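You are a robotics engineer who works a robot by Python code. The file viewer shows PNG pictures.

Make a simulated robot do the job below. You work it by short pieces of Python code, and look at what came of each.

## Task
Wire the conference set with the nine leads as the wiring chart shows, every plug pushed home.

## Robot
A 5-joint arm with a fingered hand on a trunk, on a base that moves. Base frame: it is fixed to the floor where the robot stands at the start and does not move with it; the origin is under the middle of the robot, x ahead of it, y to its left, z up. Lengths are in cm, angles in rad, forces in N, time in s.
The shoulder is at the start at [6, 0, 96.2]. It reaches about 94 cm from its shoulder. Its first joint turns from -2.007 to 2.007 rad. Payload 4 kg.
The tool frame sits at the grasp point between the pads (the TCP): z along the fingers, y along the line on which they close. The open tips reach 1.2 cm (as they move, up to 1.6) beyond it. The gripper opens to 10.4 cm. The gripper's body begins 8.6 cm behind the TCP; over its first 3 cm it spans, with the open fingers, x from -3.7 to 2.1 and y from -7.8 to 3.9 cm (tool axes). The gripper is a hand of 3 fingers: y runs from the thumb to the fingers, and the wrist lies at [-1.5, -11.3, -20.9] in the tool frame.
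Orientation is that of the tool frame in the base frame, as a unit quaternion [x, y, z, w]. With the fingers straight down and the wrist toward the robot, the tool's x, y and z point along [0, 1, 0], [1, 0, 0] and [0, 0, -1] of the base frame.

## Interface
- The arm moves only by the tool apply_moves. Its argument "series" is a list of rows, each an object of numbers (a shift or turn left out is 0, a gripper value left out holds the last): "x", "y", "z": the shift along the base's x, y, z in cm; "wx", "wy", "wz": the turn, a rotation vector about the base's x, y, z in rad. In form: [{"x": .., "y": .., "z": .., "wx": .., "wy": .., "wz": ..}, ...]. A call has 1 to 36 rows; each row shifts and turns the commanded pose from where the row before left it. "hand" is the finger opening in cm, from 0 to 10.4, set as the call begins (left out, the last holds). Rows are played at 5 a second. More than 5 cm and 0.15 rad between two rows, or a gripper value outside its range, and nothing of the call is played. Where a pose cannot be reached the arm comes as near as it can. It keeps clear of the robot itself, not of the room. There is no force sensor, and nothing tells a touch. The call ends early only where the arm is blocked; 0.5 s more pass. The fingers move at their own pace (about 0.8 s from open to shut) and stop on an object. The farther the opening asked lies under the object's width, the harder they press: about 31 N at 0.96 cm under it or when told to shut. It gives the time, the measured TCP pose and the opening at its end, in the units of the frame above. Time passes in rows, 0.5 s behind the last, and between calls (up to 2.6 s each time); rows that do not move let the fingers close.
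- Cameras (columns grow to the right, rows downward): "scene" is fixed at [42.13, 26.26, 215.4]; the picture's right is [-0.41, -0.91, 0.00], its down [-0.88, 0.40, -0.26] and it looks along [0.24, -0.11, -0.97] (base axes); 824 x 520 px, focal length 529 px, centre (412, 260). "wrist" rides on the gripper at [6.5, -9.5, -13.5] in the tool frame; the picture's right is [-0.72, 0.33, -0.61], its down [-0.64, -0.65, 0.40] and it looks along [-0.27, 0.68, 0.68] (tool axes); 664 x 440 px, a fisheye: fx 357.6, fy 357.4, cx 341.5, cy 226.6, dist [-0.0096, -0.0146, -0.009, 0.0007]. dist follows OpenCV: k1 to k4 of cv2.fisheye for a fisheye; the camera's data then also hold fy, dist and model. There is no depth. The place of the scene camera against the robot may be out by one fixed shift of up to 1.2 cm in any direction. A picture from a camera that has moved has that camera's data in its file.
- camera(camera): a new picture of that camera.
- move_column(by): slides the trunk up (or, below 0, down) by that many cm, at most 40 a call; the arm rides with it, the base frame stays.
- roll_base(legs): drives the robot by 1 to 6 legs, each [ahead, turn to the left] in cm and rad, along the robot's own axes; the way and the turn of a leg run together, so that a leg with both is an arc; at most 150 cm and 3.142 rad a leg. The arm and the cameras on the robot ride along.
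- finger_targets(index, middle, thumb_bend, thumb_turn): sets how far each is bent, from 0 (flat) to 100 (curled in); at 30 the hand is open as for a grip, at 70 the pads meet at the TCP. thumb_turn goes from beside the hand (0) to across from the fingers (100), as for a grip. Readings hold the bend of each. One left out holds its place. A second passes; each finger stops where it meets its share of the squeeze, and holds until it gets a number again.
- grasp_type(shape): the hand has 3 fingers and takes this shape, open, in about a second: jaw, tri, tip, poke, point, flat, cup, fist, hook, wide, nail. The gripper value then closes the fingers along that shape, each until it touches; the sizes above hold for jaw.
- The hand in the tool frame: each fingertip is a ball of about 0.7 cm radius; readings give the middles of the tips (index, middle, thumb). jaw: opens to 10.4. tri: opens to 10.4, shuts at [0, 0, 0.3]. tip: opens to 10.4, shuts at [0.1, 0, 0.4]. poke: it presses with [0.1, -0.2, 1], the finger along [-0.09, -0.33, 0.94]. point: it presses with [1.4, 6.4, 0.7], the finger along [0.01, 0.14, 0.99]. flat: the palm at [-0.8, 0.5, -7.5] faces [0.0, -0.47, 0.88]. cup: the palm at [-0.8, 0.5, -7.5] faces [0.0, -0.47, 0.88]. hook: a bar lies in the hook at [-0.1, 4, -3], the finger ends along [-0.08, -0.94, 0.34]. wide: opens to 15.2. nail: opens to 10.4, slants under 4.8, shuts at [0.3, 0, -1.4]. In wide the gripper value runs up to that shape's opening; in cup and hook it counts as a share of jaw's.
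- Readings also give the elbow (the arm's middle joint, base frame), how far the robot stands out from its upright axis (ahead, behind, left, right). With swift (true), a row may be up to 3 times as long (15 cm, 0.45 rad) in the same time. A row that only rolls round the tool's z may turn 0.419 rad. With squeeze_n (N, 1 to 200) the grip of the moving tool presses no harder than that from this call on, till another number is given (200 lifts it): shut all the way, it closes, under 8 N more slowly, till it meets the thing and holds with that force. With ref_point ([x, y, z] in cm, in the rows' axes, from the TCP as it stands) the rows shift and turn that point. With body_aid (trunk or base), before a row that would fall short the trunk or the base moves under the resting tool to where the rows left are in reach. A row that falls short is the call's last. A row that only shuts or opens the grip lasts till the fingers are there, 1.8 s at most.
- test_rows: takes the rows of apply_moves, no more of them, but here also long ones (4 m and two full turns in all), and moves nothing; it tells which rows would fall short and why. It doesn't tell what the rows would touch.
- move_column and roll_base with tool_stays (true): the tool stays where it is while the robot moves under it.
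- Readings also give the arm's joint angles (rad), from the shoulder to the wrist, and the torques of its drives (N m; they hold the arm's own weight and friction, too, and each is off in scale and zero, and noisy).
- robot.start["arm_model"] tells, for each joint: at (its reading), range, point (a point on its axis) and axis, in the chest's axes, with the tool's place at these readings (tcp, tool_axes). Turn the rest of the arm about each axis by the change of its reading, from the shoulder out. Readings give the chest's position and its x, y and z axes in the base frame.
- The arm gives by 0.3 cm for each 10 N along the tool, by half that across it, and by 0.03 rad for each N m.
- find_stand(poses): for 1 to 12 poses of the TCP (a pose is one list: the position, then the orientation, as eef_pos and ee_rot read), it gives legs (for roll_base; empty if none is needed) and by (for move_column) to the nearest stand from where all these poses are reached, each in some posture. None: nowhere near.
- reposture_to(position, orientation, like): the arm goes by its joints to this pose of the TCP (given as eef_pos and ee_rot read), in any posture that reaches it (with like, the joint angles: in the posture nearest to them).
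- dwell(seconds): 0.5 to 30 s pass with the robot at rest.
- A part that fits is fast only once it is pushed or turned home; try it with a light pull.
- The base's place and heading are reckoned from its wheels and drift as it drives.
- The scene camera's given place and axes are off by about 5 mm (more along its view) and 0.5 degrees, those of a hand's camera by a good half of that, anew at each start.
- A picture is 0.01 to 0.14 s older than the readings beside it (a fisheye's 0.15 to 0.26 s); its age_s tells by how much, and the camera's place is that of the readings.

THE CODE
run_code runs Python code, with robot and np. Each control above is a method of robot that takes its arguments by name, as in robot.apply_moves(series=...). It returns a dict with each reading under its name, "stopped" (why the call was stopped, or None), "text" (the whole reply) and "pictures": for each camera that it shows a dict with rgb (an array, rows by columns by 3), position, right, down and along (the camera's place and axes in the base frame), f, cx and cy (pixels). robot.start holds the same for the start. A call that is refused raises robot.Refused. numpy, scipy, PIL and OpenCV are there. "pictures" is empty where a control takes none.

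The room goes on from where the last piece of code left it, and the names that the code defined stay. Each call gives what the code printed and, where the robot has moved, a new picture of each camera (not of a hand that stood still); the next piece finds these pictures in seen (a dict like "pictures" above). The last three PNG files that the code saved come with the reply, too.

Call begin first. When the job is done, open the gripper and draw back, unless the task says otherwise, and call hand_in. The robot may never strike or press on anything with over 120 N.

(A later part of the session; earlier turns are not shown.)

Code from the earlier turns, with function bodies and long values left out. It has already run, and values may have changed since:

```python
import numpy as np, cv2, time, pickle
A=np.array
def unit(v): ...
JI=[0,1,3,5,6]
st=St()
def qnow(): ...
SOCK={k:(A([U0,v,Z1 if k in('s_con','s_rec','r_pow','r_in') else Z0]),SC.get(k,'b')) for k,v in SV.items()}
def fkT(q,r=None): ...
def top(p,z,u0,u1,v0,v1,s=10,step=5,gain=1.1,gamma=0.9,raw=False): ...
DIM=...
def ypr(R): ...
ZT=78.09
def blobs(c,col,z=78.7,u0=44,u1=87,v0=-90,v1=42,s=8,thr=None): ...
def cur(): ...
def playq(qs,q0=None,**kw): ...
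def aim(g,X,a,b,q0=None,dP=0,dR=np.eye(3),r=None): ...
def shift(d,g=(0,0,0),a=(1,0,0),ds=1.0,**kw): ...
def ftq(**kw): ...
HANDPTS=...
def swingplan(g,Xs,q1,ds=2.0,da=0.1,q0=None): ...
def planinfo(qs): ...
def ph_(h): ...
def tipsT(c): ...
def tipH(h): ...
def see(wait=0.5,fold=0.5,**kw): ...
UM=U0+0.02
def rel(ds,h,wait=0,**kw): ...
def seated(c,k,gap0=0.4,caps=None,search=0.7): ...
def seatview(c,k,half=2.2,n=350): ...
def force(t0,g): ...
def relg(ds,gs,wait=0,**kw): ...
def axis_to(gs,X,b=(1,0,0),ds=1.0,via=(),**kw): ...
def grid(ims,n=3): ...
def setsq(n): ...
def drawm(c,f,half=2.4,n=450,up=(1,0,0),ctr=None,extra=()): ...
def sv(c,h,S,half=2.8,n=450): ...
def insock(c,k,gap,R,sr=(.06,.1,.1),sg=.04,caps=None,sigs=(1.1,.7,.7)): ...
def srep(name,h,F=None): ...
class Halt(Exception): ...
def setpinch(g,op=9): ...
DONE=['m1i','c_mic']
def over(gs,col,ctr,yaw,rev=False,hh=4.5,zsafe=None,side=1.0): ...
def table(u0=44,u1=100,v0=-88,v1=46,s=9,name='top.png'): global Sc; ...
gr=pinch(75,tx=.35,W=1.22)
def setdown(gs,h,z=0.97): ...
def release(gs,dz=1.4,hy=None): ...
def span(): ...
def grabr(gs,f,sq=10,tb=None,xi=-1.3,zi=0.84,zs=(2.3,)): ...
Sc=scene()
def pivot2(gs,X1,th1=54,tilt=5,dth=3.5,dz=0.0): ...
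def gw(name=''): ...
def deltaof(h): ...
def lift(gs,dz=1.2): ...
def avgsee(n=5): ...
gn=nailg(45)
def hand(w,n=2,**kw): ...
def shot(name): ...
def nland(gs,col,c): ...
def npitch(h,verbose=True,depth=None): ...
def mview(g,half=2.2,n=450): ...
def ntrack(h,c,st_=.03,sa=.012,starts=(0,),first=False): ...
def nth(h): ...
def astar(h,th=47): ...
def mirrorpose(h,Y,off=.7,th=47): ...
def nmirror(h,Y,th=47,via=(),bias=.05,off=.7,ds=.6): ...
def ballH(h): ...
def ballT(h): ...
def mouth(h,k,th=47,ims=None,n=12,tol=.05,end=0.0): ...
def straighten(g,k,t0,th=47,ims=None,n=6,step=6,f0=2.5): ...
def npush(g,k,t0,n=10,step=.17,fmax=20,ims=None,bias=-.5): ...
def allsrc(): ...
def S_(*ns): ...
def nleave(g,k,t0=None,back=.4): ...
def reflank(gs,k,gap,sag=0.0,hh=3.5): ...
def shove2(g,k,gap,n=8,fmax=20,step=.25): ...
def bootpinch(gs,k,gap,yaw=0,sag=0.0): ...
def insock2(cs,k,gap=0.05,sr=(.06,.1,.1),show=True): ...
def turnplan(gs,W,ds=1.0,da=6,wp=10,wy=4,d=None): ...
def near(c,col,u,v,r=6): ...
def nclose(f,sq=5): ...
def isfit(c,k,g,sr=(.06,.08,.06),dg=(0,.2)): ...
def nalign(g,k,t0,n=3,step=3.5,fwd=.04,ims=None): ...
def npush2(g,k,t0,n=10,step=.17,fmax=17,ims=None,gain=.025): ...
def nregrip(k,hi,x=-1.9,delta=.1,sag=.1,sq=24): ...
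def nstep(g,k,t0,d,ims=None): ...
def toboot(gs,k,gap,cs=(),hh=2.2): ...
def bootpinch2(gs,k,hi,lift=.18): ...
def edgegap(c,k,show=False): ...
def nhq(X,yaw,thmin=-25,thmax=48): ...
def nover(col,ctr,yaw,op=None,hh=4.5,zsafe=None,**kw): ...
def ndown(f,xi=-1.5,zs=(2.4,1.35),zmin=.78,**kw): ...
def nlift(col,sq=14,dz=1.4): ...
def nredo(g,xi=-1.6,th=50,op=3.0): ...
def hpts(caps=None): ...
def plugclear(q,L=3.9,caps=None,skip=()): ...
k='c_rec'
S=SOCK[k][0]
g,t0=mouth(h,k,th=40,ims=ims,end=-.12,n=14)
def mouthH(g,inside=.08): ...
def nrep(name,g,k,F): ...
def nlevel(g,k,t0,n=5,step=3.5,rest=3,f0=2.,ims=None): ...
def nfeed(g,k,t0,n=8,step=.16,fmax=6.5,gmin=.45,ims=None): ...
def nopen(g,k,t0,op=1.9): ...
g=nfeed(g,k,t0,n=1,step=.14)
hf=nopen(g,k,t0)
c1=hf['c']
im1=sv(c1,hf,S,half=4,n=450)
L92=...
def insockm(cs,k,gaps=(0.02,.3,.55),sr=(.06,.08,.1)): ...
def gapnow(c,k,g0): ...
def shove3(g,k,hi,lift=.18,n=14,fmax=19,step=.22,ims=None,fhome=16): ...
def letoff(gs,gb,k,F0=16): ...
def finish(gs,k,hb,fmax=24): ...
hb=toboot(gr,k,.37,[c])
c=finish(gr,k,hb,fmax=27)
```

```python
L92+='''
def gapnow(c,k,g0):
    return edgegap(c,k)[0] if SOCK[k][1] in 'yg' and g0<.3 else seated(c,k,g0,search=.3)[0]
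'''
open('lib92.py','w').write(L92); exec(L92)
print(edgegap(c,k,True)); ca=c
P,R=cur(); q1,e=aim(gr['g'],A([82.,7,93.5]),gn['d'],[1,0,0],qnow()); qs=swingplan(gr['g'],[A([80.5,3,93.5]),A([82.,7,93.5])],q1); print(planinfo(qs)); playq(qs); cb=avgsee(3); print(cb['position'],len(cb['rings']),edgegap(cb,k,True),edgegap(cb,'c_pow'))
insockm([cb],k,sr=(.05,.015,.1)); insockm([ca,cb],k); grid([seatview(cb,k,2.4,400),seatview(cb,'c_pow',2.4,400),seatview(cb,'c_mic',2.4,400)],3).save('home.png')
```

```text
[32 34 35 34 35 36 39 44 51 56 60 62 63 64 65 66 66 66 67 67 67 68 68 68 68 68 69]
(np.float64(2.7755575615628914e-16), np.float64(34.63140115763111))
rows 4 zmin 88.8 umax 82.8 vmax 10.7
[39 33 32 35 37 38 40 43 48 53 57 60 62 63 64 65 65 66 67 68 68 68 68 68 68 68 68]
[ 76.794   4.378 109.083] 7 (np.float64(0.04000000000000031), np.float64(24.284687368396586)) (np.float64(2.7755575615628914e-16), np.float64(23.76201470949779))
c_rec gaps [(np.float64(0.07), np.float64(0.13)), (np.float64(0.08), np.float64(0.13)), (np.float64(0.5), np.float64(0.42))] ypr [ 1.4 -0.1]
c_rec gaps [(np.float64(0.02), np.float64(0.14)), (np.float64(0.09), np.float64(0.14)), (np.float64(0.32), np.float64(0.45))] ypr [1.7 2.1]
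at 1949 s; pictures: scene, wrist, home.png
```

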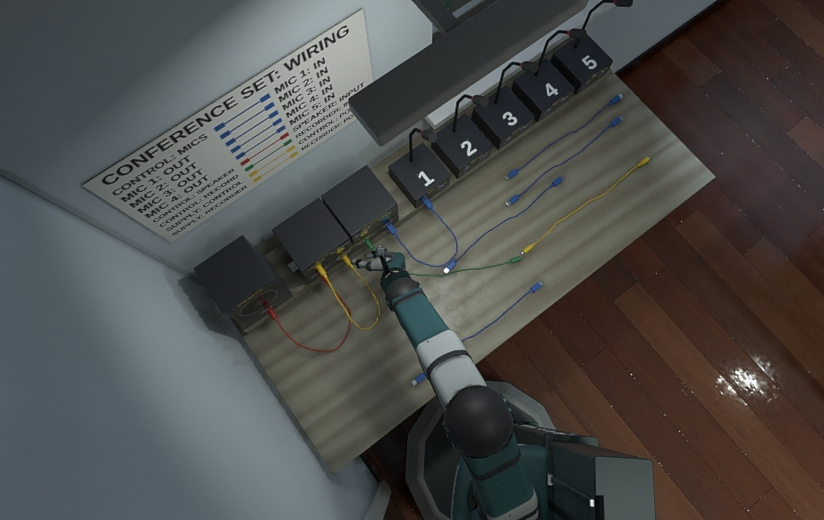

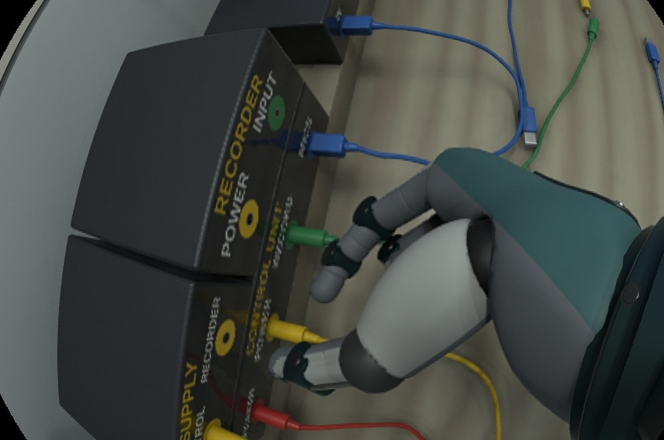

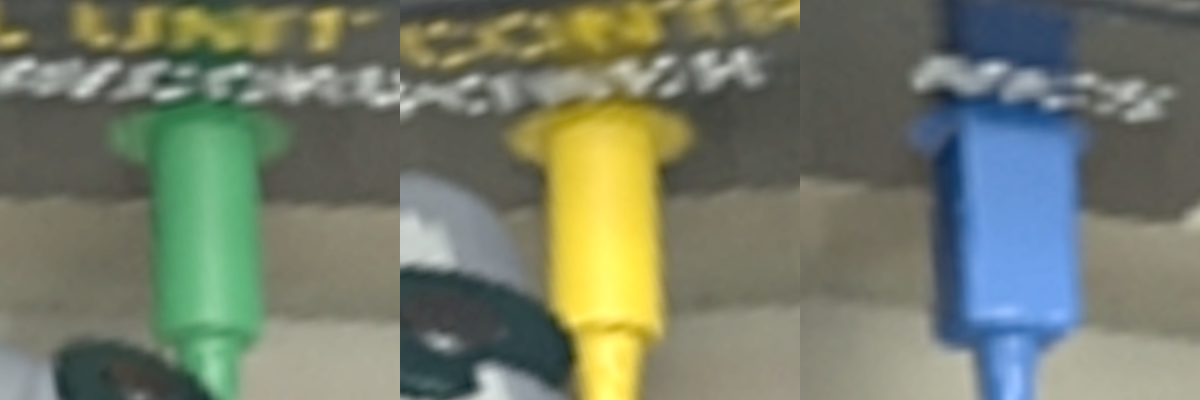

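```python
relg([[-1,-2,0],[0,-2,0]],gr); hb=toboot(gr,k,.05,[cb]); gb=bootpinch2(gr,k,hb); ims=[]; gap,F=shove3(gb,k,hb,ims=ims,fmax=22,fhome=22); c=letoff(gr,gb,k,F[0]); grid(ims[-3:]+[seatview(c,k,2.8,300)],4).save('push.png'); DONE.append(k)
print(edgegap(c,k,True))
```

```text
c_rec gap 0.032 [ 1.5  1.8 -0. ] [-0.03 -0.01  0.02] cost 0.15
  rear-S [-2.63 -0.08 -0.06]
  boot span 1.91
  push gap 0.15 edge 0.02 [3.6 0.6] F [ 2.8 -0.1 -0.2] mid [-3.68 -0.13 -0.24] span 1.70 cost 0.18 rings 5
  push gap 0.10 edge 0.00 [3.2 0.3] F [3.6 0.5 0.3] mid [-3.67 -0.09 -0.1 ] span 1.70 cost 0.19 rings 5
  push gap 0.04 edge -0.04 [3.1 0. ] F [4.9 0.4 1.1] mid [-3.66 -0.08  0.02] span 1.69 cost 0.17 rings 5
  push gap 0.10 edge -0.02 [ 3.1 -0.9] F [ 8.1 -0.7 -0.4] mid [-3.49 -0.17 -0.04] span 1.67 cost 0.22 rings 5
  push gap 0.08 edge -0.04 [ 3.  -0.7] F [9.9 0.7 0.7] mid [-3.44 -0.08 -0.07] span 1.59 cost 0.21 rings 5
  push gap 0.09 edge -0.06 [ 3.1 -1.6] F [15.4  0.7  1.8] mid [-3.37 -0.09 -0.02] span 1.66 cost 0.19 rings 5
  push gap 0.07 edge -0.06 [ 3.2 -1.4] F [17.9  1.2  1.5] mid [-3.37 -0.12  0.01] span 1.72 cost 0.18 rings 5
  push gap 0.08 edge -0.04 [ 2.9 -1.6] F [20.9  2.1  1.1] mid [-3.36 -0.04 -0.01] span 1.58 cost 0.18 rings 5
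  push gap 0.08 edge -0.06 [ 3.  -1.5] F [23.1  1.6  2.6] mid [-3.32 -0.05 -0.04] span 1.58 cost 0.18 rings 5
c_rec gaps [(np.float64(0.06), np.float64(0.13)), (np.float64(0.06), np.float64(0.14)), (np.float64(0.65), np.float64(0.51))] ypr [1.6 0.4]
edge gap -0.02
[31 33 34 34 34 36 40 45 50 56 59 60 60 61 62 62 63 64 64 64 65 65 66 66 66 67 67]
(np.float64(-0.01999999999999974), np.float64(34.13513949145652))
at 1973 s; pictures: scene, wrist, push.png
```

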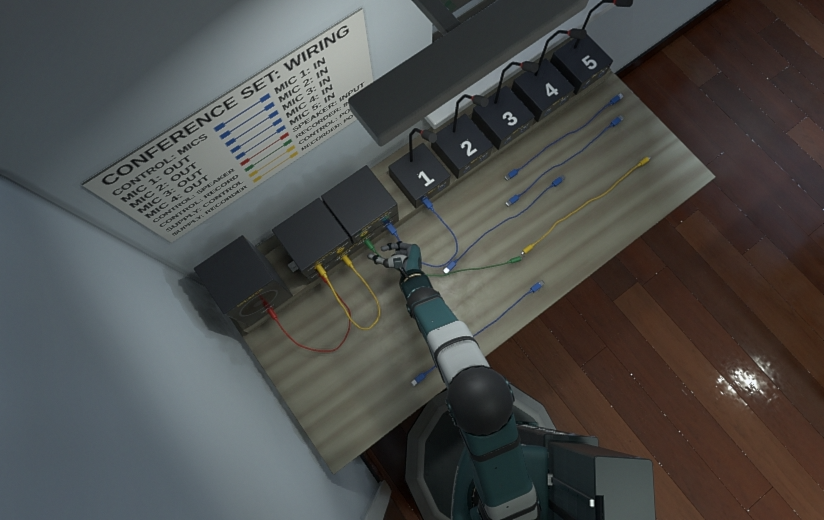

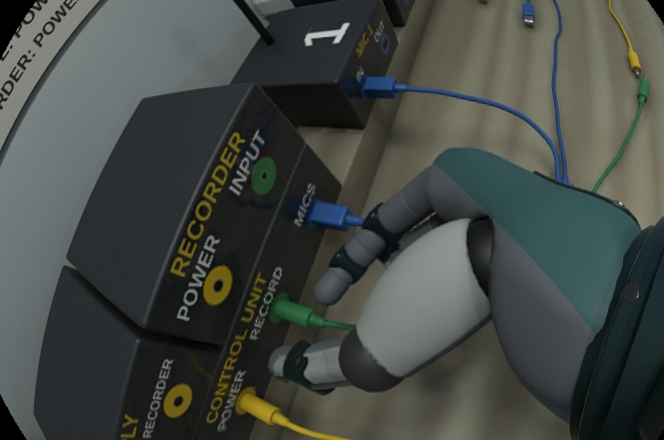

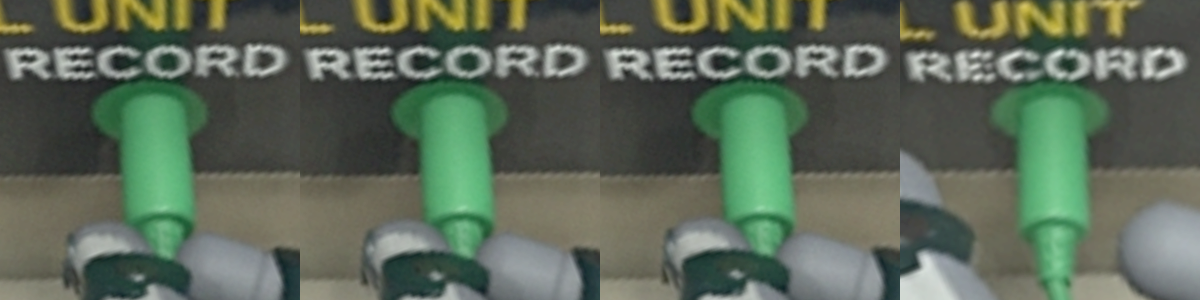

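```python
relg([[-2,0,3],[-3,0,2]],gr); table(46,96,-50,30,s=13)
def showblobs(cols='gyb',**kw):
    a=dict(u0=46,u1=83,v0=-85,v1=20); a.update(kw)
    for col in cols: print(col,[(np.round(b[0],1).tolist(),round(float(b[1])),round(b[2],1)) for b in blobs(Sc,col,**a)])
showblobs()
```

```text
g [([61.8, -30.7], 91, 2.2), ([61.5, -26.1], 72, 2.7), ([61.6, -72.7], 88, 0.9)]
y [([61.8, -30.7], 91, 2.6), ([61.6, -72.6], 89, 1.5)]
b [([80.8, -41.4], 90, 2.8), ([80.7, -79.2], 92, 2.2), ([75.4, -74.6], 92, 2.7), ([74.8, -36.8], 92, 2.9), ([71.6, -49.4], 92, 3.1), ([70.5, -11.8], 101, 3.0), ([52.5, -25.6], 89, 3.0), ([52.4, 12.2], 91, 1.2)]
at 1974 s; pictures: scene, wrist, top.png
```

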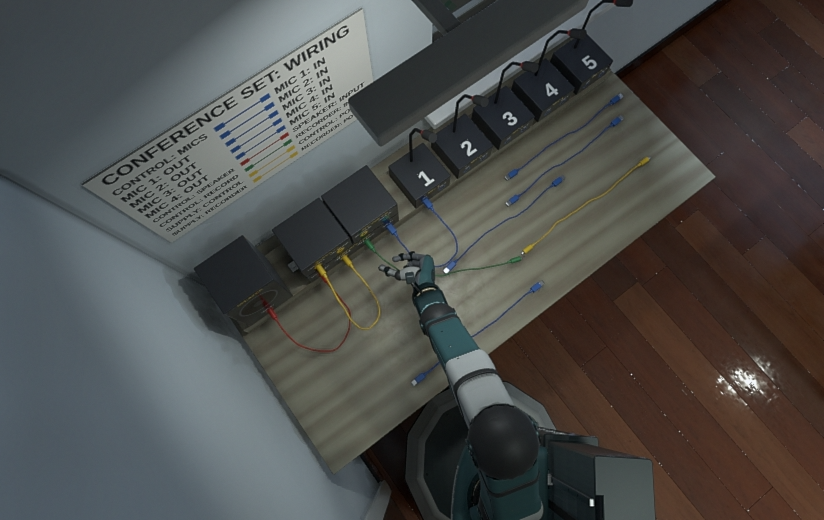

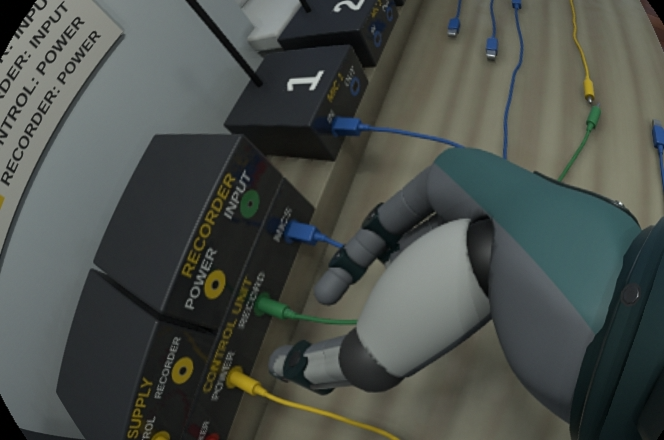

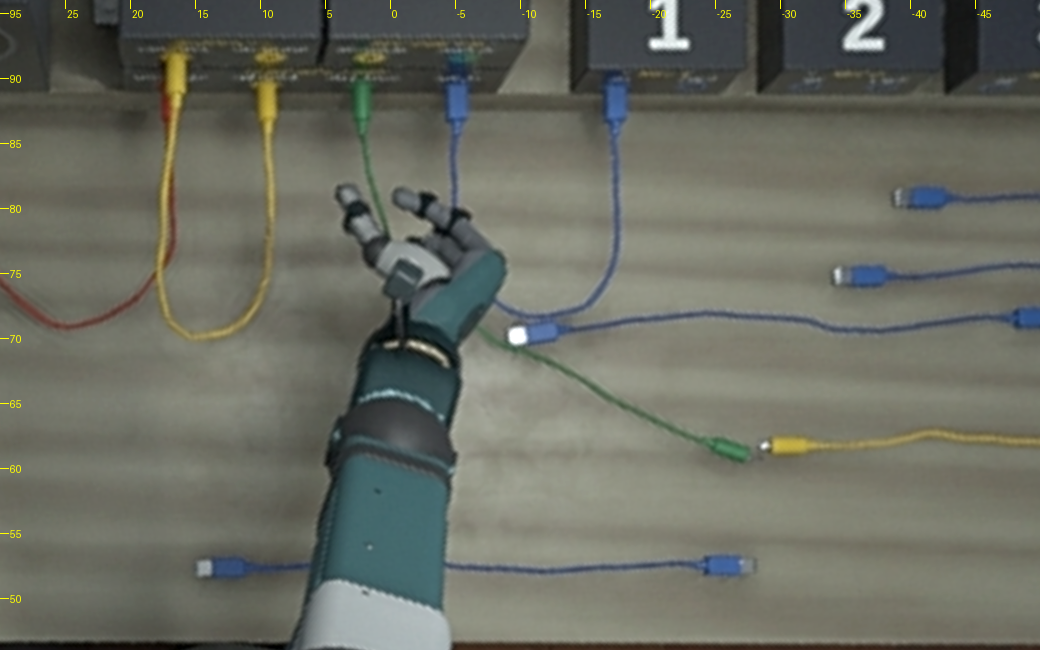

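```python
setpinch(gr,10); f=over(gr,'g',(61.5,-26.1),-108,zsafe=93); im1=drawm(f['c'],f)
if f['med']>.5: im1.save('halt.png'); raise Halt('fit')
h=grabr(gr,f,xi=-1.4,zi=.88); c=lift(gr,.6)
qs=turnplan(gr,[(62,-20,1.7,-95),(64,-13,2.2,-65),(69,-9,3.0,-20),(74,-8.5,2.8,15),(77,-8.5,1.5,25)]); grid([im1,drawm(h['c'],h)],2).save('fit.png')
```

```text
over: q [1.681 0.957 1.226 1.412 2.645] lean -13.1 mismatch 0.0
 front [ 60.853 -27.696  78.7  ] ypr [-109.6    0.     0. ] n 1595 cost 0.21 sd [0.004 0.005 0.002] [0.  0.2 0.2]
down: yaw -109.8 mismatch 0.0 lean -12.2 I,T [[-1.43, -1.56, 0.42], [-1.26, 2.23, 0.76]] cost 0.22
  index height 0.96 F [ 0.3 -0.2 -0.3] [ 0.49 -0.33 -0.31]
  index height 0.87 F [ 0.3 -0.1 -0.3] [ 0.49 -0.33 -0.31]
  closed: heights [0.85 0.68] span 2.19 F [-0.7  0.4 -1.9]
  held: tip [ 3.325 -1.659 -0.404] axis [ 0.987 -0.119 -0.104] theta -9.6 side 22.4 ypr [-107.1   -3.6    0.1] cost 0.23 I,M,T [[-1.55, -1.13, -0.07], [-2.47, -1.85, 5.53], [-1.83, 1.04, -0.26]]
lifted width 0.7 bend [74.0, 100.0, 68.0, 100.0] [ 0.5  -0.14 -0.31] [ 0.18 -2.17  0.4 ] span 2.17
[([62.0, -20.0, 1.7, -95.0], 'pitch -1 tilt -6 z 1.70'), ([64.0, -13.0, 2.2, -65.0], 'pitch -1 tilt -16 z 2.20'), ([69.0, -9.0, 3.0, -20.0], 'pitch 1 tilt -25 z 3.00'), ([74.0, -8.5, 2.8, 15.0], 'pitch 4 tilt -30 z 2.80'), ([77.0, -8.5, 1.5, 25.0], 'pitch 5 tilt -30 z 2.03')] rows 33 zmin 77.3 umax 88.1 vmax -5.1
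at 1993 s; pictures: scene, wrist, fit.png
```

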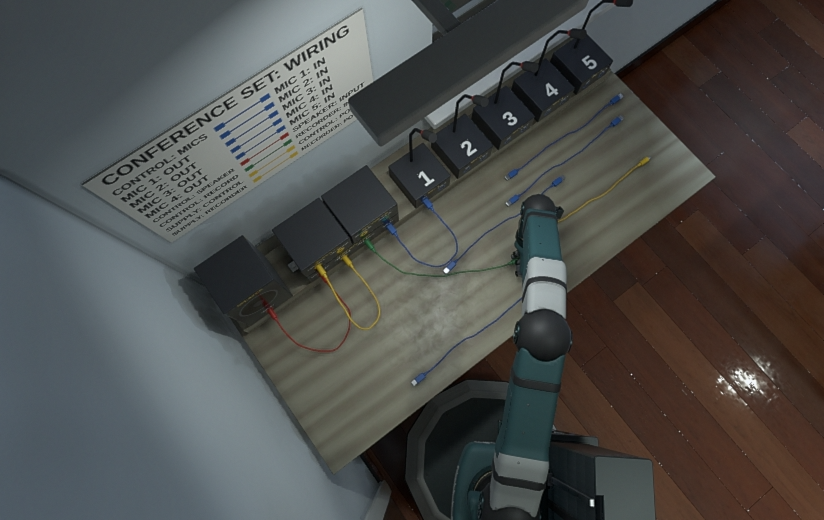

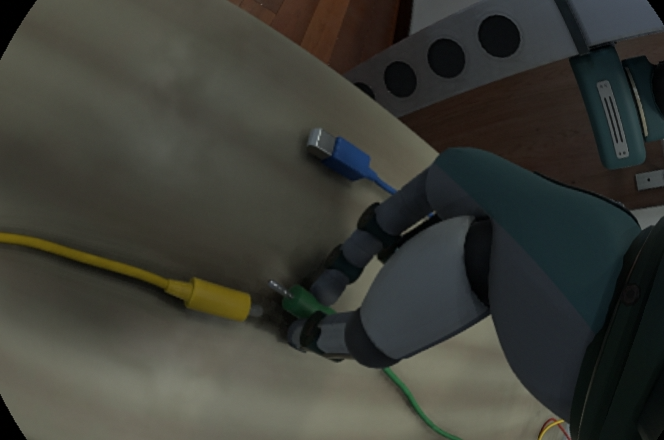

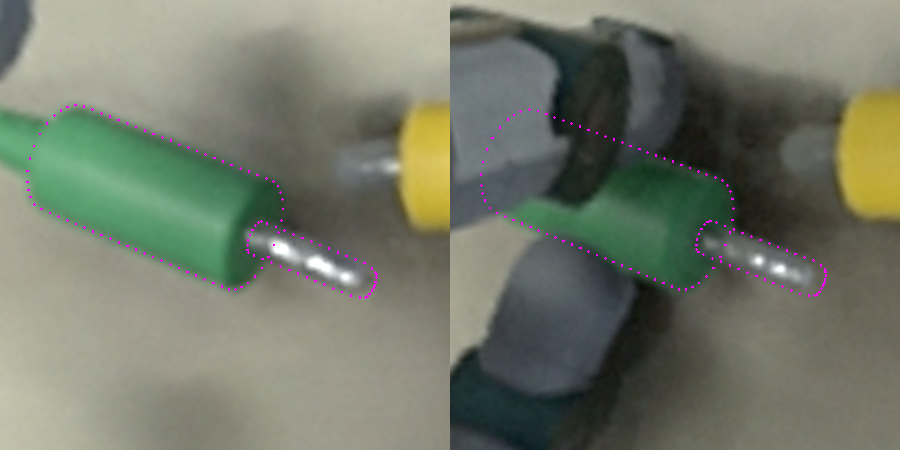

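```python
L92+='''
BOXES=[((87.4,-8.6,78),(102,21.5,95.7)),((87.4,25,78),(102,40,102.6)),((87.4,-84,78),(100,-11.5,89.6)),((86.3,-86,78),(102,42,83.)),((87.5,-84,110),(100,-11.5,116)),((94,-84,78),(100,-11.5,116))]
def roomclear(qs):
    m=99
    for q in qs:
        p,R=fkT(q); X=p+HANDPTS@R.T; X=X[HANDPTS[:,2]<-6]
        for lo,hi in BOXES: m=min(m,np.linalg.norm(np.maximum(np.maximum(A(lo)-X,X-A(hi)),0),axis=1).min())
    return round(float(m),1)
'''
open('lib92.py','w').write(L92); exec(L92)
print(np.round(HANDPTS,1).tolist()); print(roomclear(qs))
qs=turnplan(gr,[(62,-20,1.7,-95),(64,-13,2.2,-60),(67,-9,3.0,0),(70,-8,3.0,40),(73.5,-8.5,2.6,58),(75.5,-9,1.4,60)]); print(roomclear(qs))
```

```text
[[0.6, 1.4, 1.0], [-1.8, 1.4, 1.0], [0.0, -5.5, 1.1], [0.0, 0.0, 1.2], [1.7, 4.2, -2.6], [-2.2, 4.2, -2.6], [2.4, 4.0, -7.0], [-2.8, 4.0, -7.0], [-3.7, -7.8, -10.0], [-3.7, 3.9, -9.0], [2.1, 3.9, -9.0], [9.0, -9.5, -12.5], [8.0, -12.0, -14.0], [8.0, -8.0, -16.0], [-5.5, -11.3, -21.0], [-1.5, -15.0, -18.0]]
0.2
[([62.0, -20.0, 1.7, -95.0], 'pitch -1 tilt -6 z 1.70'), ([64.0, -13.0, 2.2, -60.0], 'pitch -1 tilt -18 z 2.20'), ([67.0, -9.0, 3.0, 0.0], 'pitch 3 tilt -29 z 3.00'), ([70.0, -8.0, 3.0, 40.0], 'pitch 10 tilt -26 z 3.00'), ([73.5, -8.5, 2.6, 58.0], 'pitch 13 tilt -11 z 2.60'), ([75.5, -9.0, 1.4, 60.0], 'pitch 13 tilt -9 z 1.40')] rows 39 zmin 77.3 umax 83.7 vmax -0.6
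3.2
at 1993 s; pictures: none, as the robot has not moved
```

```python
playq(qs[:20]); c=see(); gw('half')
if span()<1.8: raise Halt('lost')
playq(qs[20:]); c=see(); gw('end'); print(setdown(gr,h,1.1)); release(gr); shift([0,0,3],g=gr['g'],a=gr['y']); c=see(); top(c,ZT+.6,62,88,-22,8,s=22).save('top.png')
```

```text
half width 0.69 bend [74.0, 100.0, 68.0, 100.0] [ 0.5  -0.14 -0.31] [ 0.18 -2.17  0.4 ] span 2.17
end width 0.67 bend [74.0, 100.0, 68.0, 100.0] [ 0.5  -0.14 -0.31] [ 0.18 -2.17  0.4 ] span 2.17
[-0.505 -1.14  -1.375]
at 2011 s; pictures: scene, wrist, top.png
```

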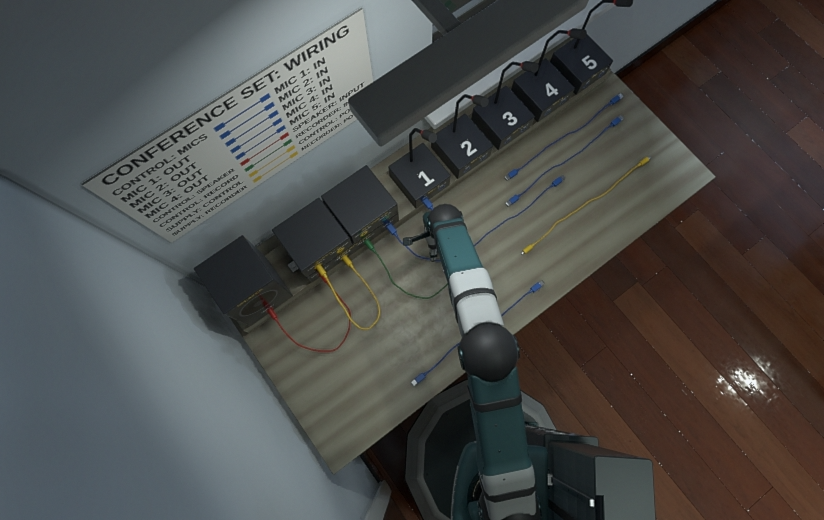

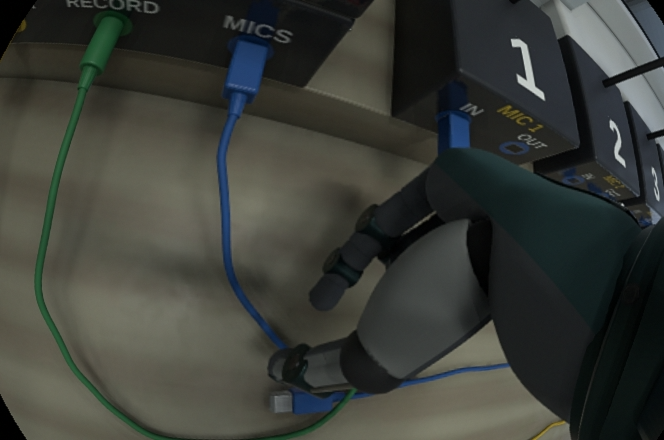

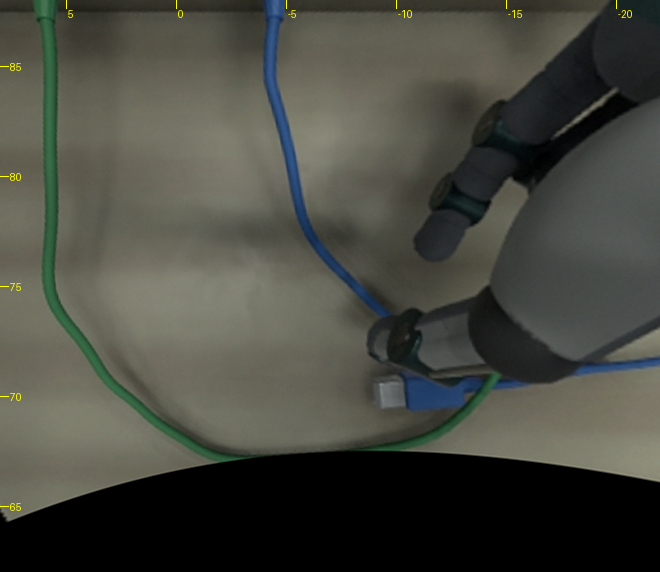

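```python
shift([-2,0,5],g=gr['g'],a=gr['y'],ds=1.5)
f=nover('y',(61.8,-30.7),91,zsafe=90); drawm(f['c'],f).save('fit.png'); table(56,92,-40,15,s=18); showblobs('g')
```

```text
nover: q [ 1.71   0.716  1.866 -0.202 -0.659] lean -25.0 mismatch -19.9
 front [ 61.668 -29.38   78.699] ypr [90.5 -0.2 -0. ] n 1596 cost 0.31 sd [0.005 0.008 0.002] [0.  0.2 0.3]
g [([76.2, -16.6], 155, 1.3), ([61.6, -72.8], 89, 0.9)]
at 2020 s; pictures: scene, wrist, fit.png, top.png
```

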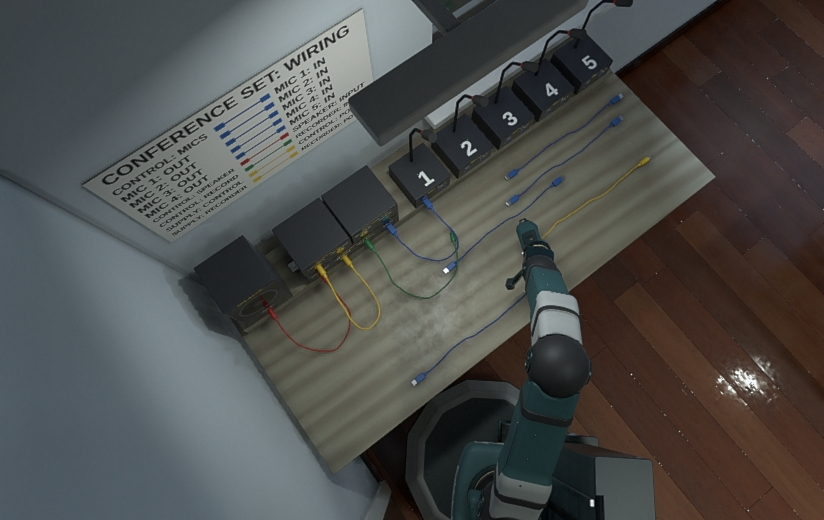

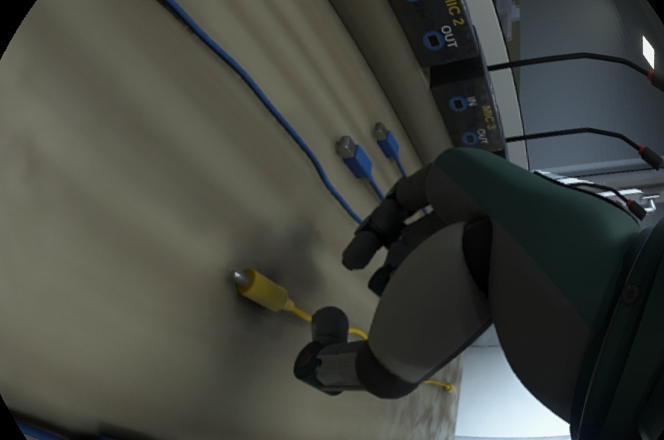

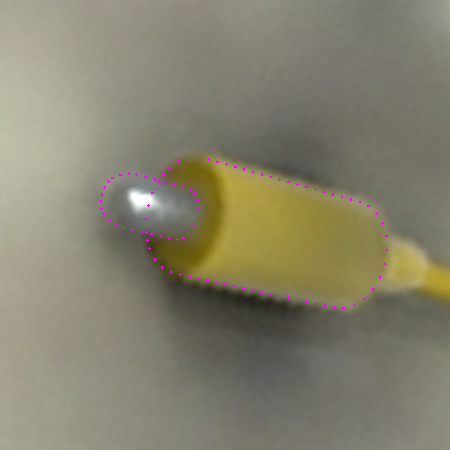

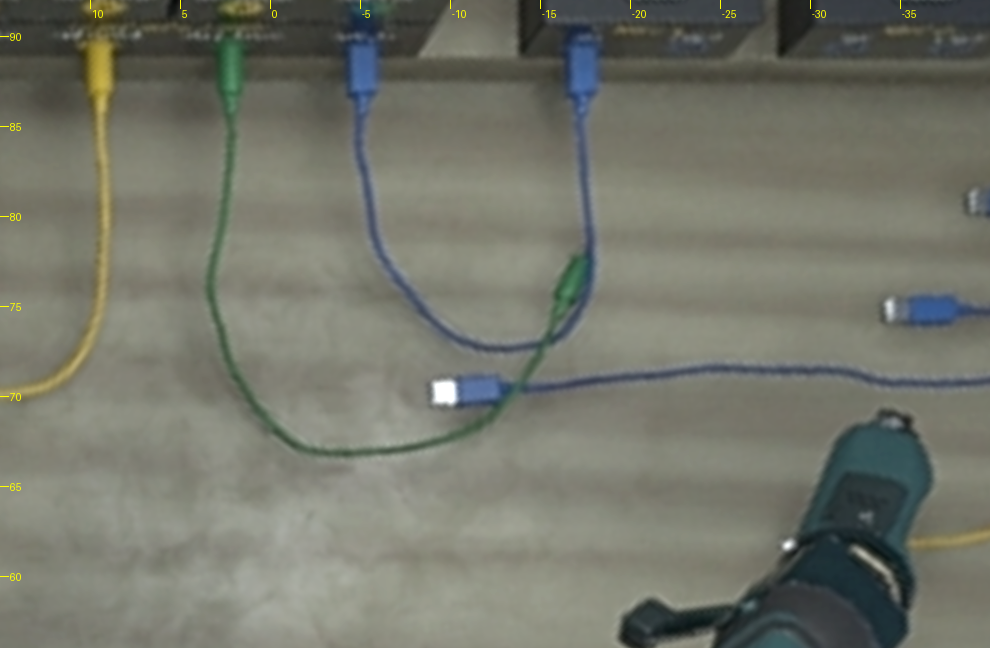

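```python
f=ndown(f,xi=-1.7); g=nclose(f)
playq(pivot2(gn,(61,-12),th1=-5,tilt=0,dth=2.5,dz=-.06)); c=see(); gw('mid')
if span()<2: raise Halt('lost')
qs=pivot2(gn,(63.5,3),th1=45,tilt=0,dth=2.5,dz=-.06); print(planinfo(qs),qs[-1][JI]); playq(qs); c=see(); gw('end'); g=nland(gn,'y',c); print('theta',nth(g)); drawm(c,g).save('fit.png')
```

```text
down: yaw 90.4 mismatch -19.7 lean -25.0 I,T [[-2.41, -2.0, 0.72], [-1.06, 1.95, 0.81]] cost 0.32
  heights [0.95 1.03] F [-0.5  0.3  0.5]
  heights [0.82 0.9 ] F [-0.3  0.2  0.3]
  heights [0.8  0.83] F [ 0.1 -0.  -0.8]
  heights [0.77 0.79] F [ 0.2  1.2 -1.6]
closed width 0.87 bend [75.0, 99.0, 50.0, 100.0] [ 0.37  0.71 -1.47] [ 0.35 -1.65 -1.48] span 2.36
  plug yaw 74.4 hand 70.8 I,T [[-1.42, -1.09, 0.21], [-1.29, 1.27, 0.24]] cost 0.20 F [-0.3 -0.7 -3.2]
mid width 0.97 bend [76.0, 97.0, 50.0, 100.0] [ 0.37  0.71 -1.47] [ 0.27 -1.83 -1.55] span 2.54
rows 21 zmin 75.6 umax 65.8 vmax 12.0 [ 1.212  0.803  2.513 -1.145  1.029]
end width 0.92 bend [76.0, 97.0, 50.0, 100.0] [ 0.35  0.68 -1.36] [ 0.33 -1.8  -1.53] span 2.49
  held: tip [ 1.823 -0.741  0.442] axis [ 0.637 -0.09   0.765] theta 47.9 side 41.3 ypr [32.3 -5.2  1.2] cost 0.45 I,M,T [[-1.5, -1.21, 0.03], [-5.27, 0.18, 1.62], [-1.42, 1.28, 0.1]]
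theta 50.222975399611414
at 2039 s; pictures: scene, wrist, fit.png
```

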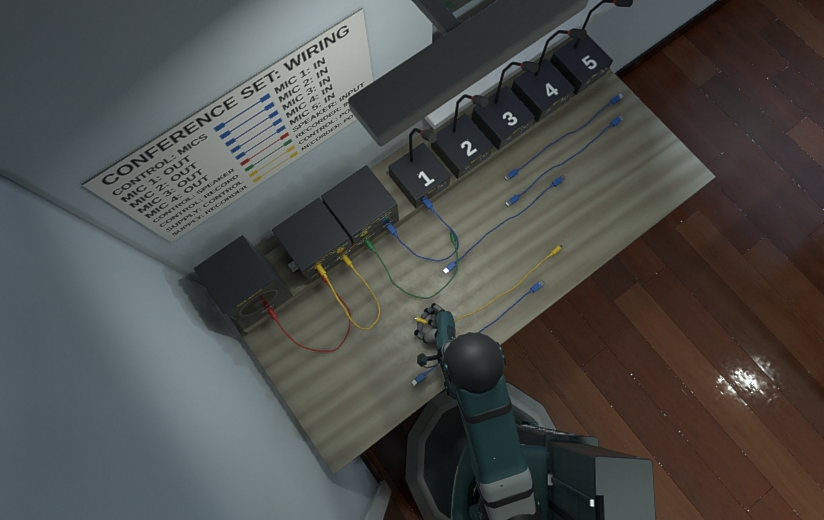

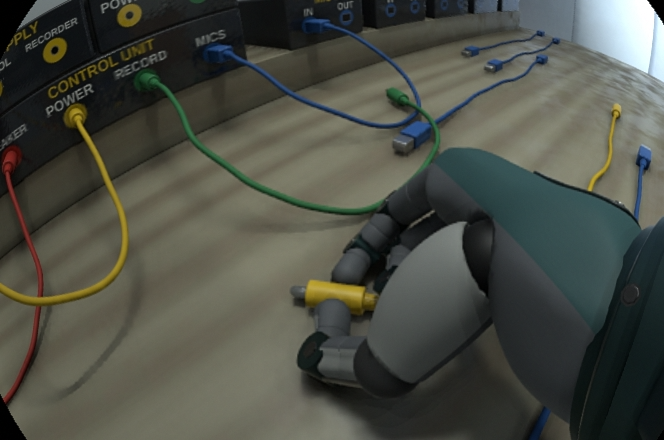

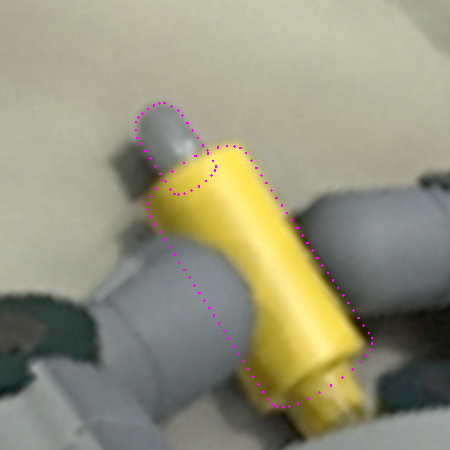

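```python
hand(0,4,squeeze_n=13); gw('13'); shift([0,0,2],g=gn['g'],a=gn['y'],ds=.4); c=see(); gw('up'); h=nland(gn,'y',c); h=npitch(h,False); ph_(h); print('theta %.1f delta %.2f'%(nth(h),deltaof(h))); drawm(c,h).save('fit.png')
k='s_rec'; S=SOCK[k][0]
for Y in ([UM,0.2,92.],[UM,-.4,92.],[UM,5.2,91.8]):
    X=mirrorpose(h,A(Y),.6,45); q,e=aim(tipH(h),X,astar(h,45),[1,0,0],qnow()); print(Y,np.round(X,2),plugclear(q),roomclear([q]))
q,e=aim(tipH(h),S+A([.5,0,0]),h['Rh'][:,0],[1,0,0],qnow()); print(plugclear(q),roomclear([q]))
```

```text
13 width 0.69 bend [76.0, 100.0, 50.0, 100.0] [ 0.49  0.68 -1.36] [ 0.29 -1.58 -1.37] span 2.27
up width 0.69 bend [76.0, 100.0, 50.0, 100.0] [ 0.49  0.68 -1.36] [ 0.29 -1.58 -1.37] span 2.27
  held: tip [ 2.091 -0.783  0.368] axis [ 0.778 -0.156  0.609] theta 32.1 side 42.4 ypr [36.1  7.  -0.8] cost 0.38 I,M,T [[-1.58, -1.08, 0.38], [-5.19, 0.38, 3.03], [-1.38, 1.18, 0.25]]
  held: tip [ 1.98  -0.657  0.473] axis [ 0.734 -0.093  0.673] theta 39.1 side 40.2 ypr [32.3  2.6 -0.5] cost 0.39 I,M,T [[-1.5, -1.12, 0.34], [-5.39, 0.11, 2.7], [-1.44, 1.15, 0.22]]
theta 42.5 delta 0.28
[87.52, 0.2, 92.0] [86.9   0.42 88.89] ((0.93, 'c_mic'), 'panel 2.12') 5.9
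[87.52, -0.4, 92.0] [86.9  -0.19 88.89] ((0.65, 'c_mic'), 'panel 2.12') 5.9
[87.52, 5.2, 91.8] [86.9   5.59 88.7 ] ((-0.01, 'c_rec'), 'panel 2.12') 5.9
((3.6, 'c_pow'), 'panel 1.01') 4.5
at 2041 s; pictures: scene, wrist, fit.png
```

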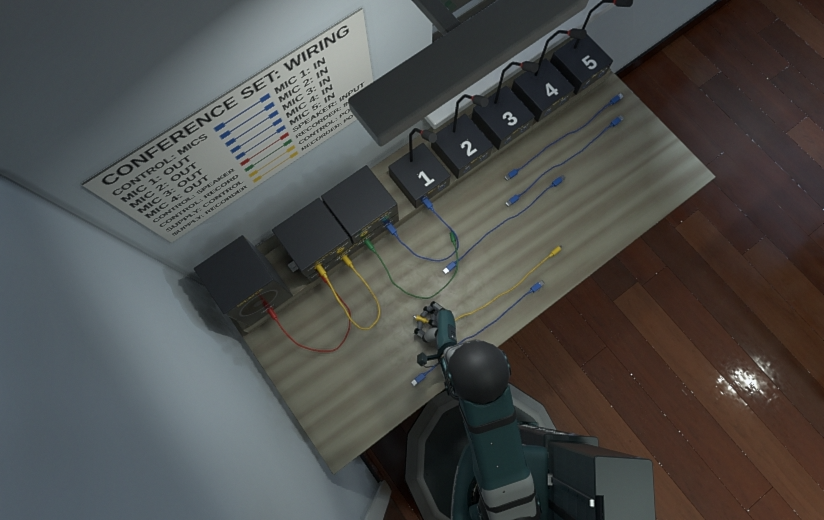

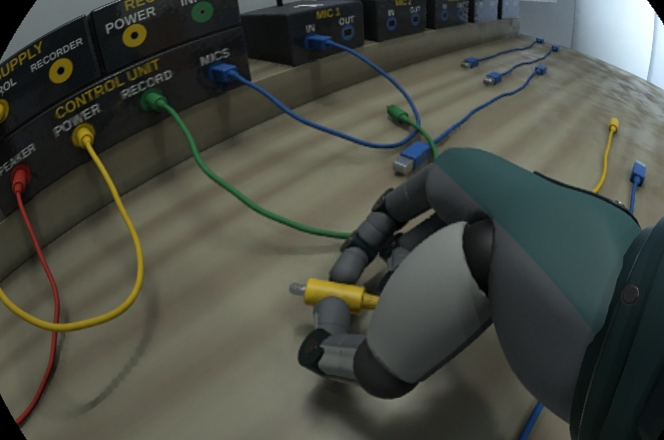

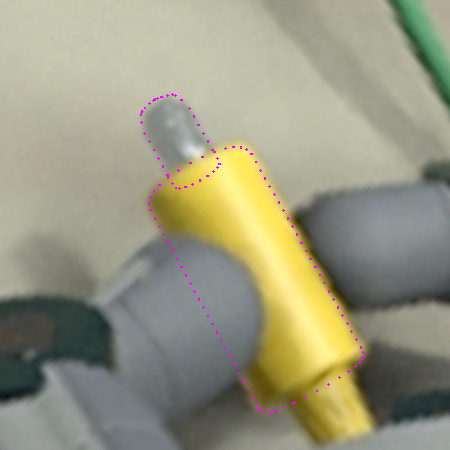

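```python
h=nmirror(h,[UM,0.2,92.],th=46,via=[[66,7,86],[76,5,90],[82,.5,90]],off=.6,ds=.9); grid([mview(h),drawm(h['c'],h)],2).save('fit.png')
```

```text
Traceback (most recent call last):
  File "code329", line 2, in <module>
    h=nmirror(h,[UM,0.2,92.],th=46,via=[[66,7,86],[76,5,90],[82,.5,90]],off=.6,ds=.9); grid([mview(h),drawm(h['c'],h)],2).save('fit.png')
RuntimeError: unreachable step 1/32 err 0.18 q [ 1.202  0.688  0.     2.546  0.    -1.051  1.056]
at 2041 s; pictures: none, as the robot has not moved
```

```python
h=nmirror(h,[UM,0.2,92.],th=46,via=[[68.5,5.5,81.5],[72,6,85],[77,4,90],[82,.5,90]],off=.6,ds=.9); grid([mview(h),drawm(h['c'],h)],2).save('fit.png')
```

```text
tip [86.9    0.409 89.002] rows 29 zmin 77.8 umax 85.5 vmax 11.9
 width 0.64 bend [75.0, 100.0, 50.0, 100.0] [ 0.43  0.67 -1.3 ] [ 0.18 -1.61 -1.4 ] span 2.30
   theta 40.3 cost 0.41
   mirror e 0.25 contrast 28 text 9 at z 91.94 [28 30 31 31 32 33 33 33 33 31 25 19 12  4 -2 -4 -4 -3 -3 -3 -3]
   mirror e -0.01 contrast 29 text 5 at z 91.97 [31 31 32 33 33 33 33 30 25 18 11  3 -3 -4 -4 -3 -3 -3 -3 -3 -3]
  held: tip [ 1.964 -0.561  0.599] axis [ 0.762 -0.13   0.634] theta 34.4 side 40.7 ypr [-4.   4.4 40.5] cost 0.40 I,M,T [[-1.58, -0.92, 0.46], [-5.3, 0.39, 3.11], [-1.54, 1.38, 0.42]]
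delta 0.45 theta 39.8 rings 3
at 2050 s; pictures: scene, wrist, fit.png
```

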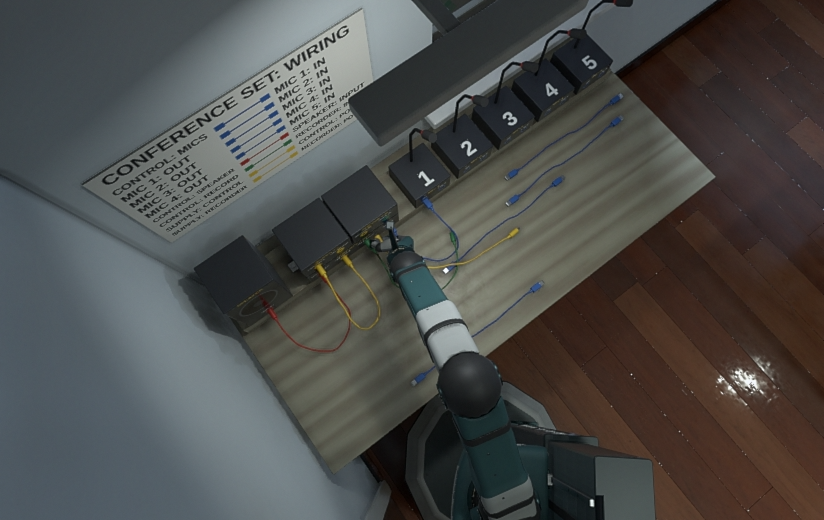

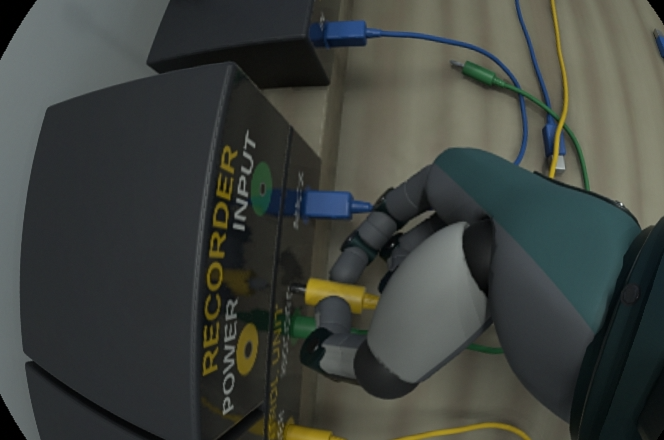

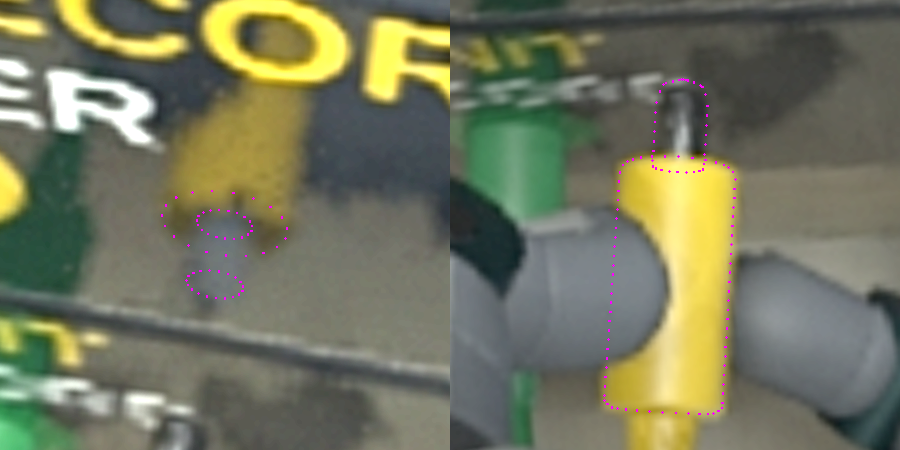

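```python
rel([[-.8,.5,1],[0,2,1.2],[0,3,.4],[0,3,0]],h); ims=[]; g,t0=mouth(h,k,th=46,ims=ims,end=-.08,n=14); grid(ims[-8:],4).save('push.png'); nrep('start',g,k,force(t0,mouthH(g)))
```

```text
ball-S [-0.87  0.06  0.02] shift [-0.01 -0.01 -0.02] th 39.9 w 0.64 F [ 0.  0. -0.] cost 0.43 rings 5
  ball-S [-0.51 -0.03  0.02] shift [-0.   -0.03  0.01] th 39.2 w 0.64 F [0.  0.1 0.3] cost 0.46 rings 5
  ball-S [-0.29 -0.07  0.16] shift [-0.   -0.05  0.16] th 35.7 w 0.64 F [-0.6  0.1  0.7] cost 0.42 rings 4
  ball-S [-0.28 -0.09  0.12] shift [-0.   -0.03  0.08] th 33.9 w 0.64 F [-0.3  0.   0.5] cost 0.44 rings 4
  ball-S [-0.36 -0.01 -0.02] shift [-0.01 -0.   -0.05] th 36.4 w 0.64 F [ 0.4  0.  -0.1] cost 0.44 rings 4
  ball-S [-0.23 -0.    0.06] shift [-0.02 -0.02  0.03] th 34.9 w 0.65 F [-0.1 -0.6 -0.2] cost 0.41 rings 4
  ball-S [-0.2  -0.01  0.02] shift [ 0.01 -0.02 -0.01] th 36.3 w 0.44 F [ 2.6 -1.9 -2.7] cost 0.45 rings 4
  resistance
  start gap 0.88 at mouth [-0.03  0.05] ypr [-5.3  8. ] th 36.3 pinch x -1.56 w 0.44 F [ 2.6 -1.9 -2.7] cost 0.45 rings 4
at 2061 s; pictures: scene, wrist, push.png
```

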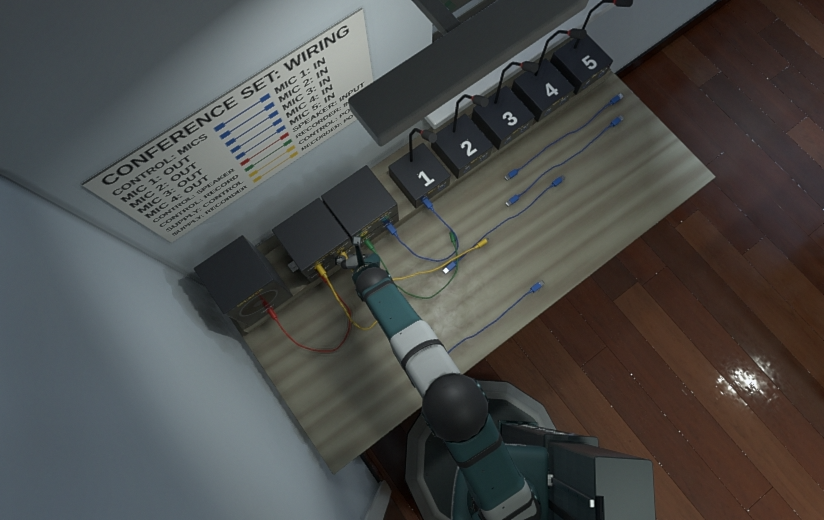

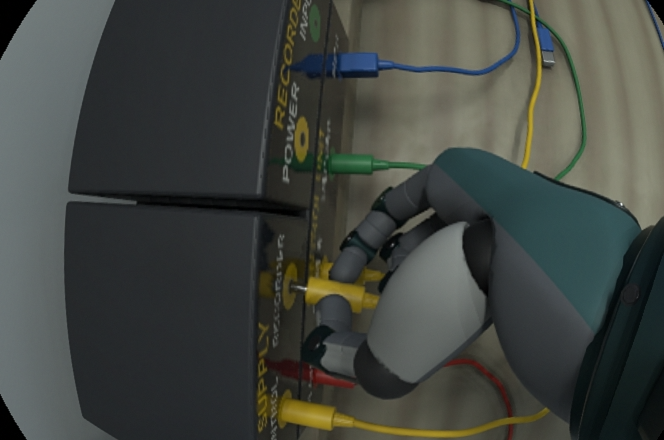

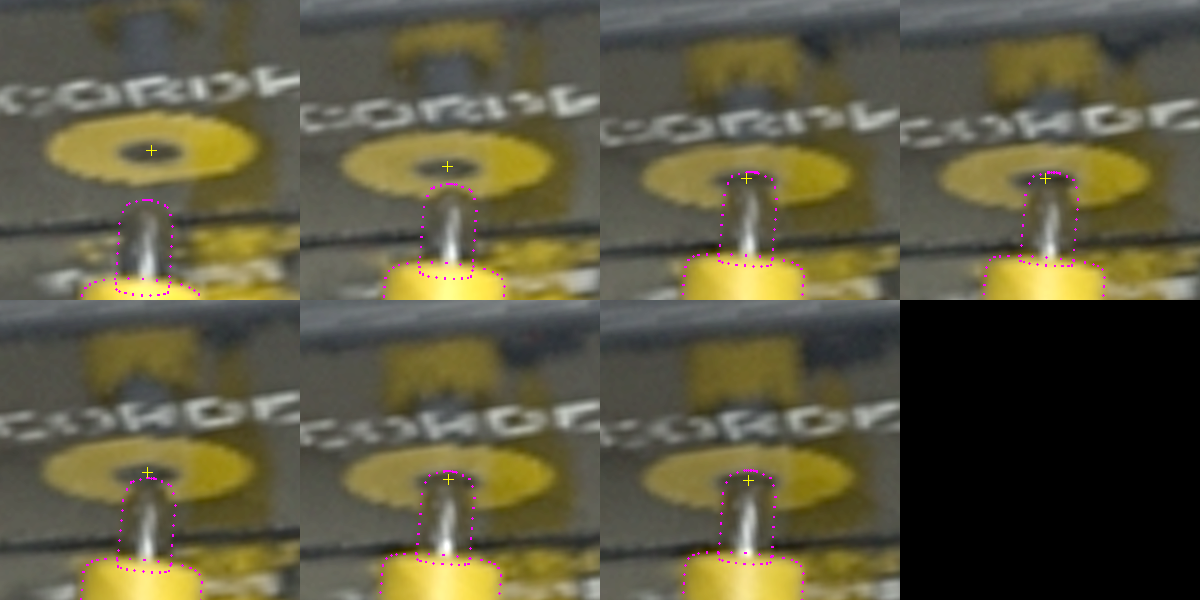

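```python
L92+='''
def nseek(g,k,t0,n=6,f0=2.5,ims=None,end=-.03):
    """let the rim's reaction steer the ball into the mouth"""
    S=SOCK[k][0]; F=force(t0,ballH(g)); g0=g
    for j in range(n):
        lat=np.linalg.norm(F[1:])
        if (ballT(g)-S)[0]>end and lat<1.3: break
        rel([[np.clip((f0-F[0])*.035,-.06,.1)+(.03 if lat<1.3 else 0),*np.clip(-F[1:]*.04,-.11,.11)]],g); c=see(); g=ntrack(g0,c,st_=.04); F=force(t0,ballH(g))
        print('  ball-S',np.round(ballT(g)-S,2),'th %.1f'%nth(g),'w',st.r['grip_width'],'F',np.round(F,1),'cost %.2f'%g['med'],'rings',len(c['rings']))
        if ims is not None: ims.append(sv(c,g,S,half=1.6,n=300))
        if F[0]>5: break
    return g
'''
open('lib92.py','w').write(L92); exec(L92)
ims=[]; g=nseek(g,k,t0,ims=ims); grid(ims[-8:],4).save('push.png')
```

```text
ball-S [-0.14  0.    0.18] th 33.0 w 0.4 F [ 1.3 -1.8 -0.8] cost 0.42 rings 4
  ball-S [-0.14  0.02  0.18] th 33.2 w 0.4 F [ 0.8 -1.6 -0.5] cost 0.43 rings 4
  ball-S [-0.05  0.1   0.28] th 30.5 w 0.0 F [-0.3 -0.   0.2] cost 0.86 rings 4
  ball-S [ 0.23  0.31 -0.04] th 40.5 w 0.0 F [-0.4 -0.1  0.5] cost 0.85 rings 4
at 2066 s; pictures: scene, wrist, push.png
```

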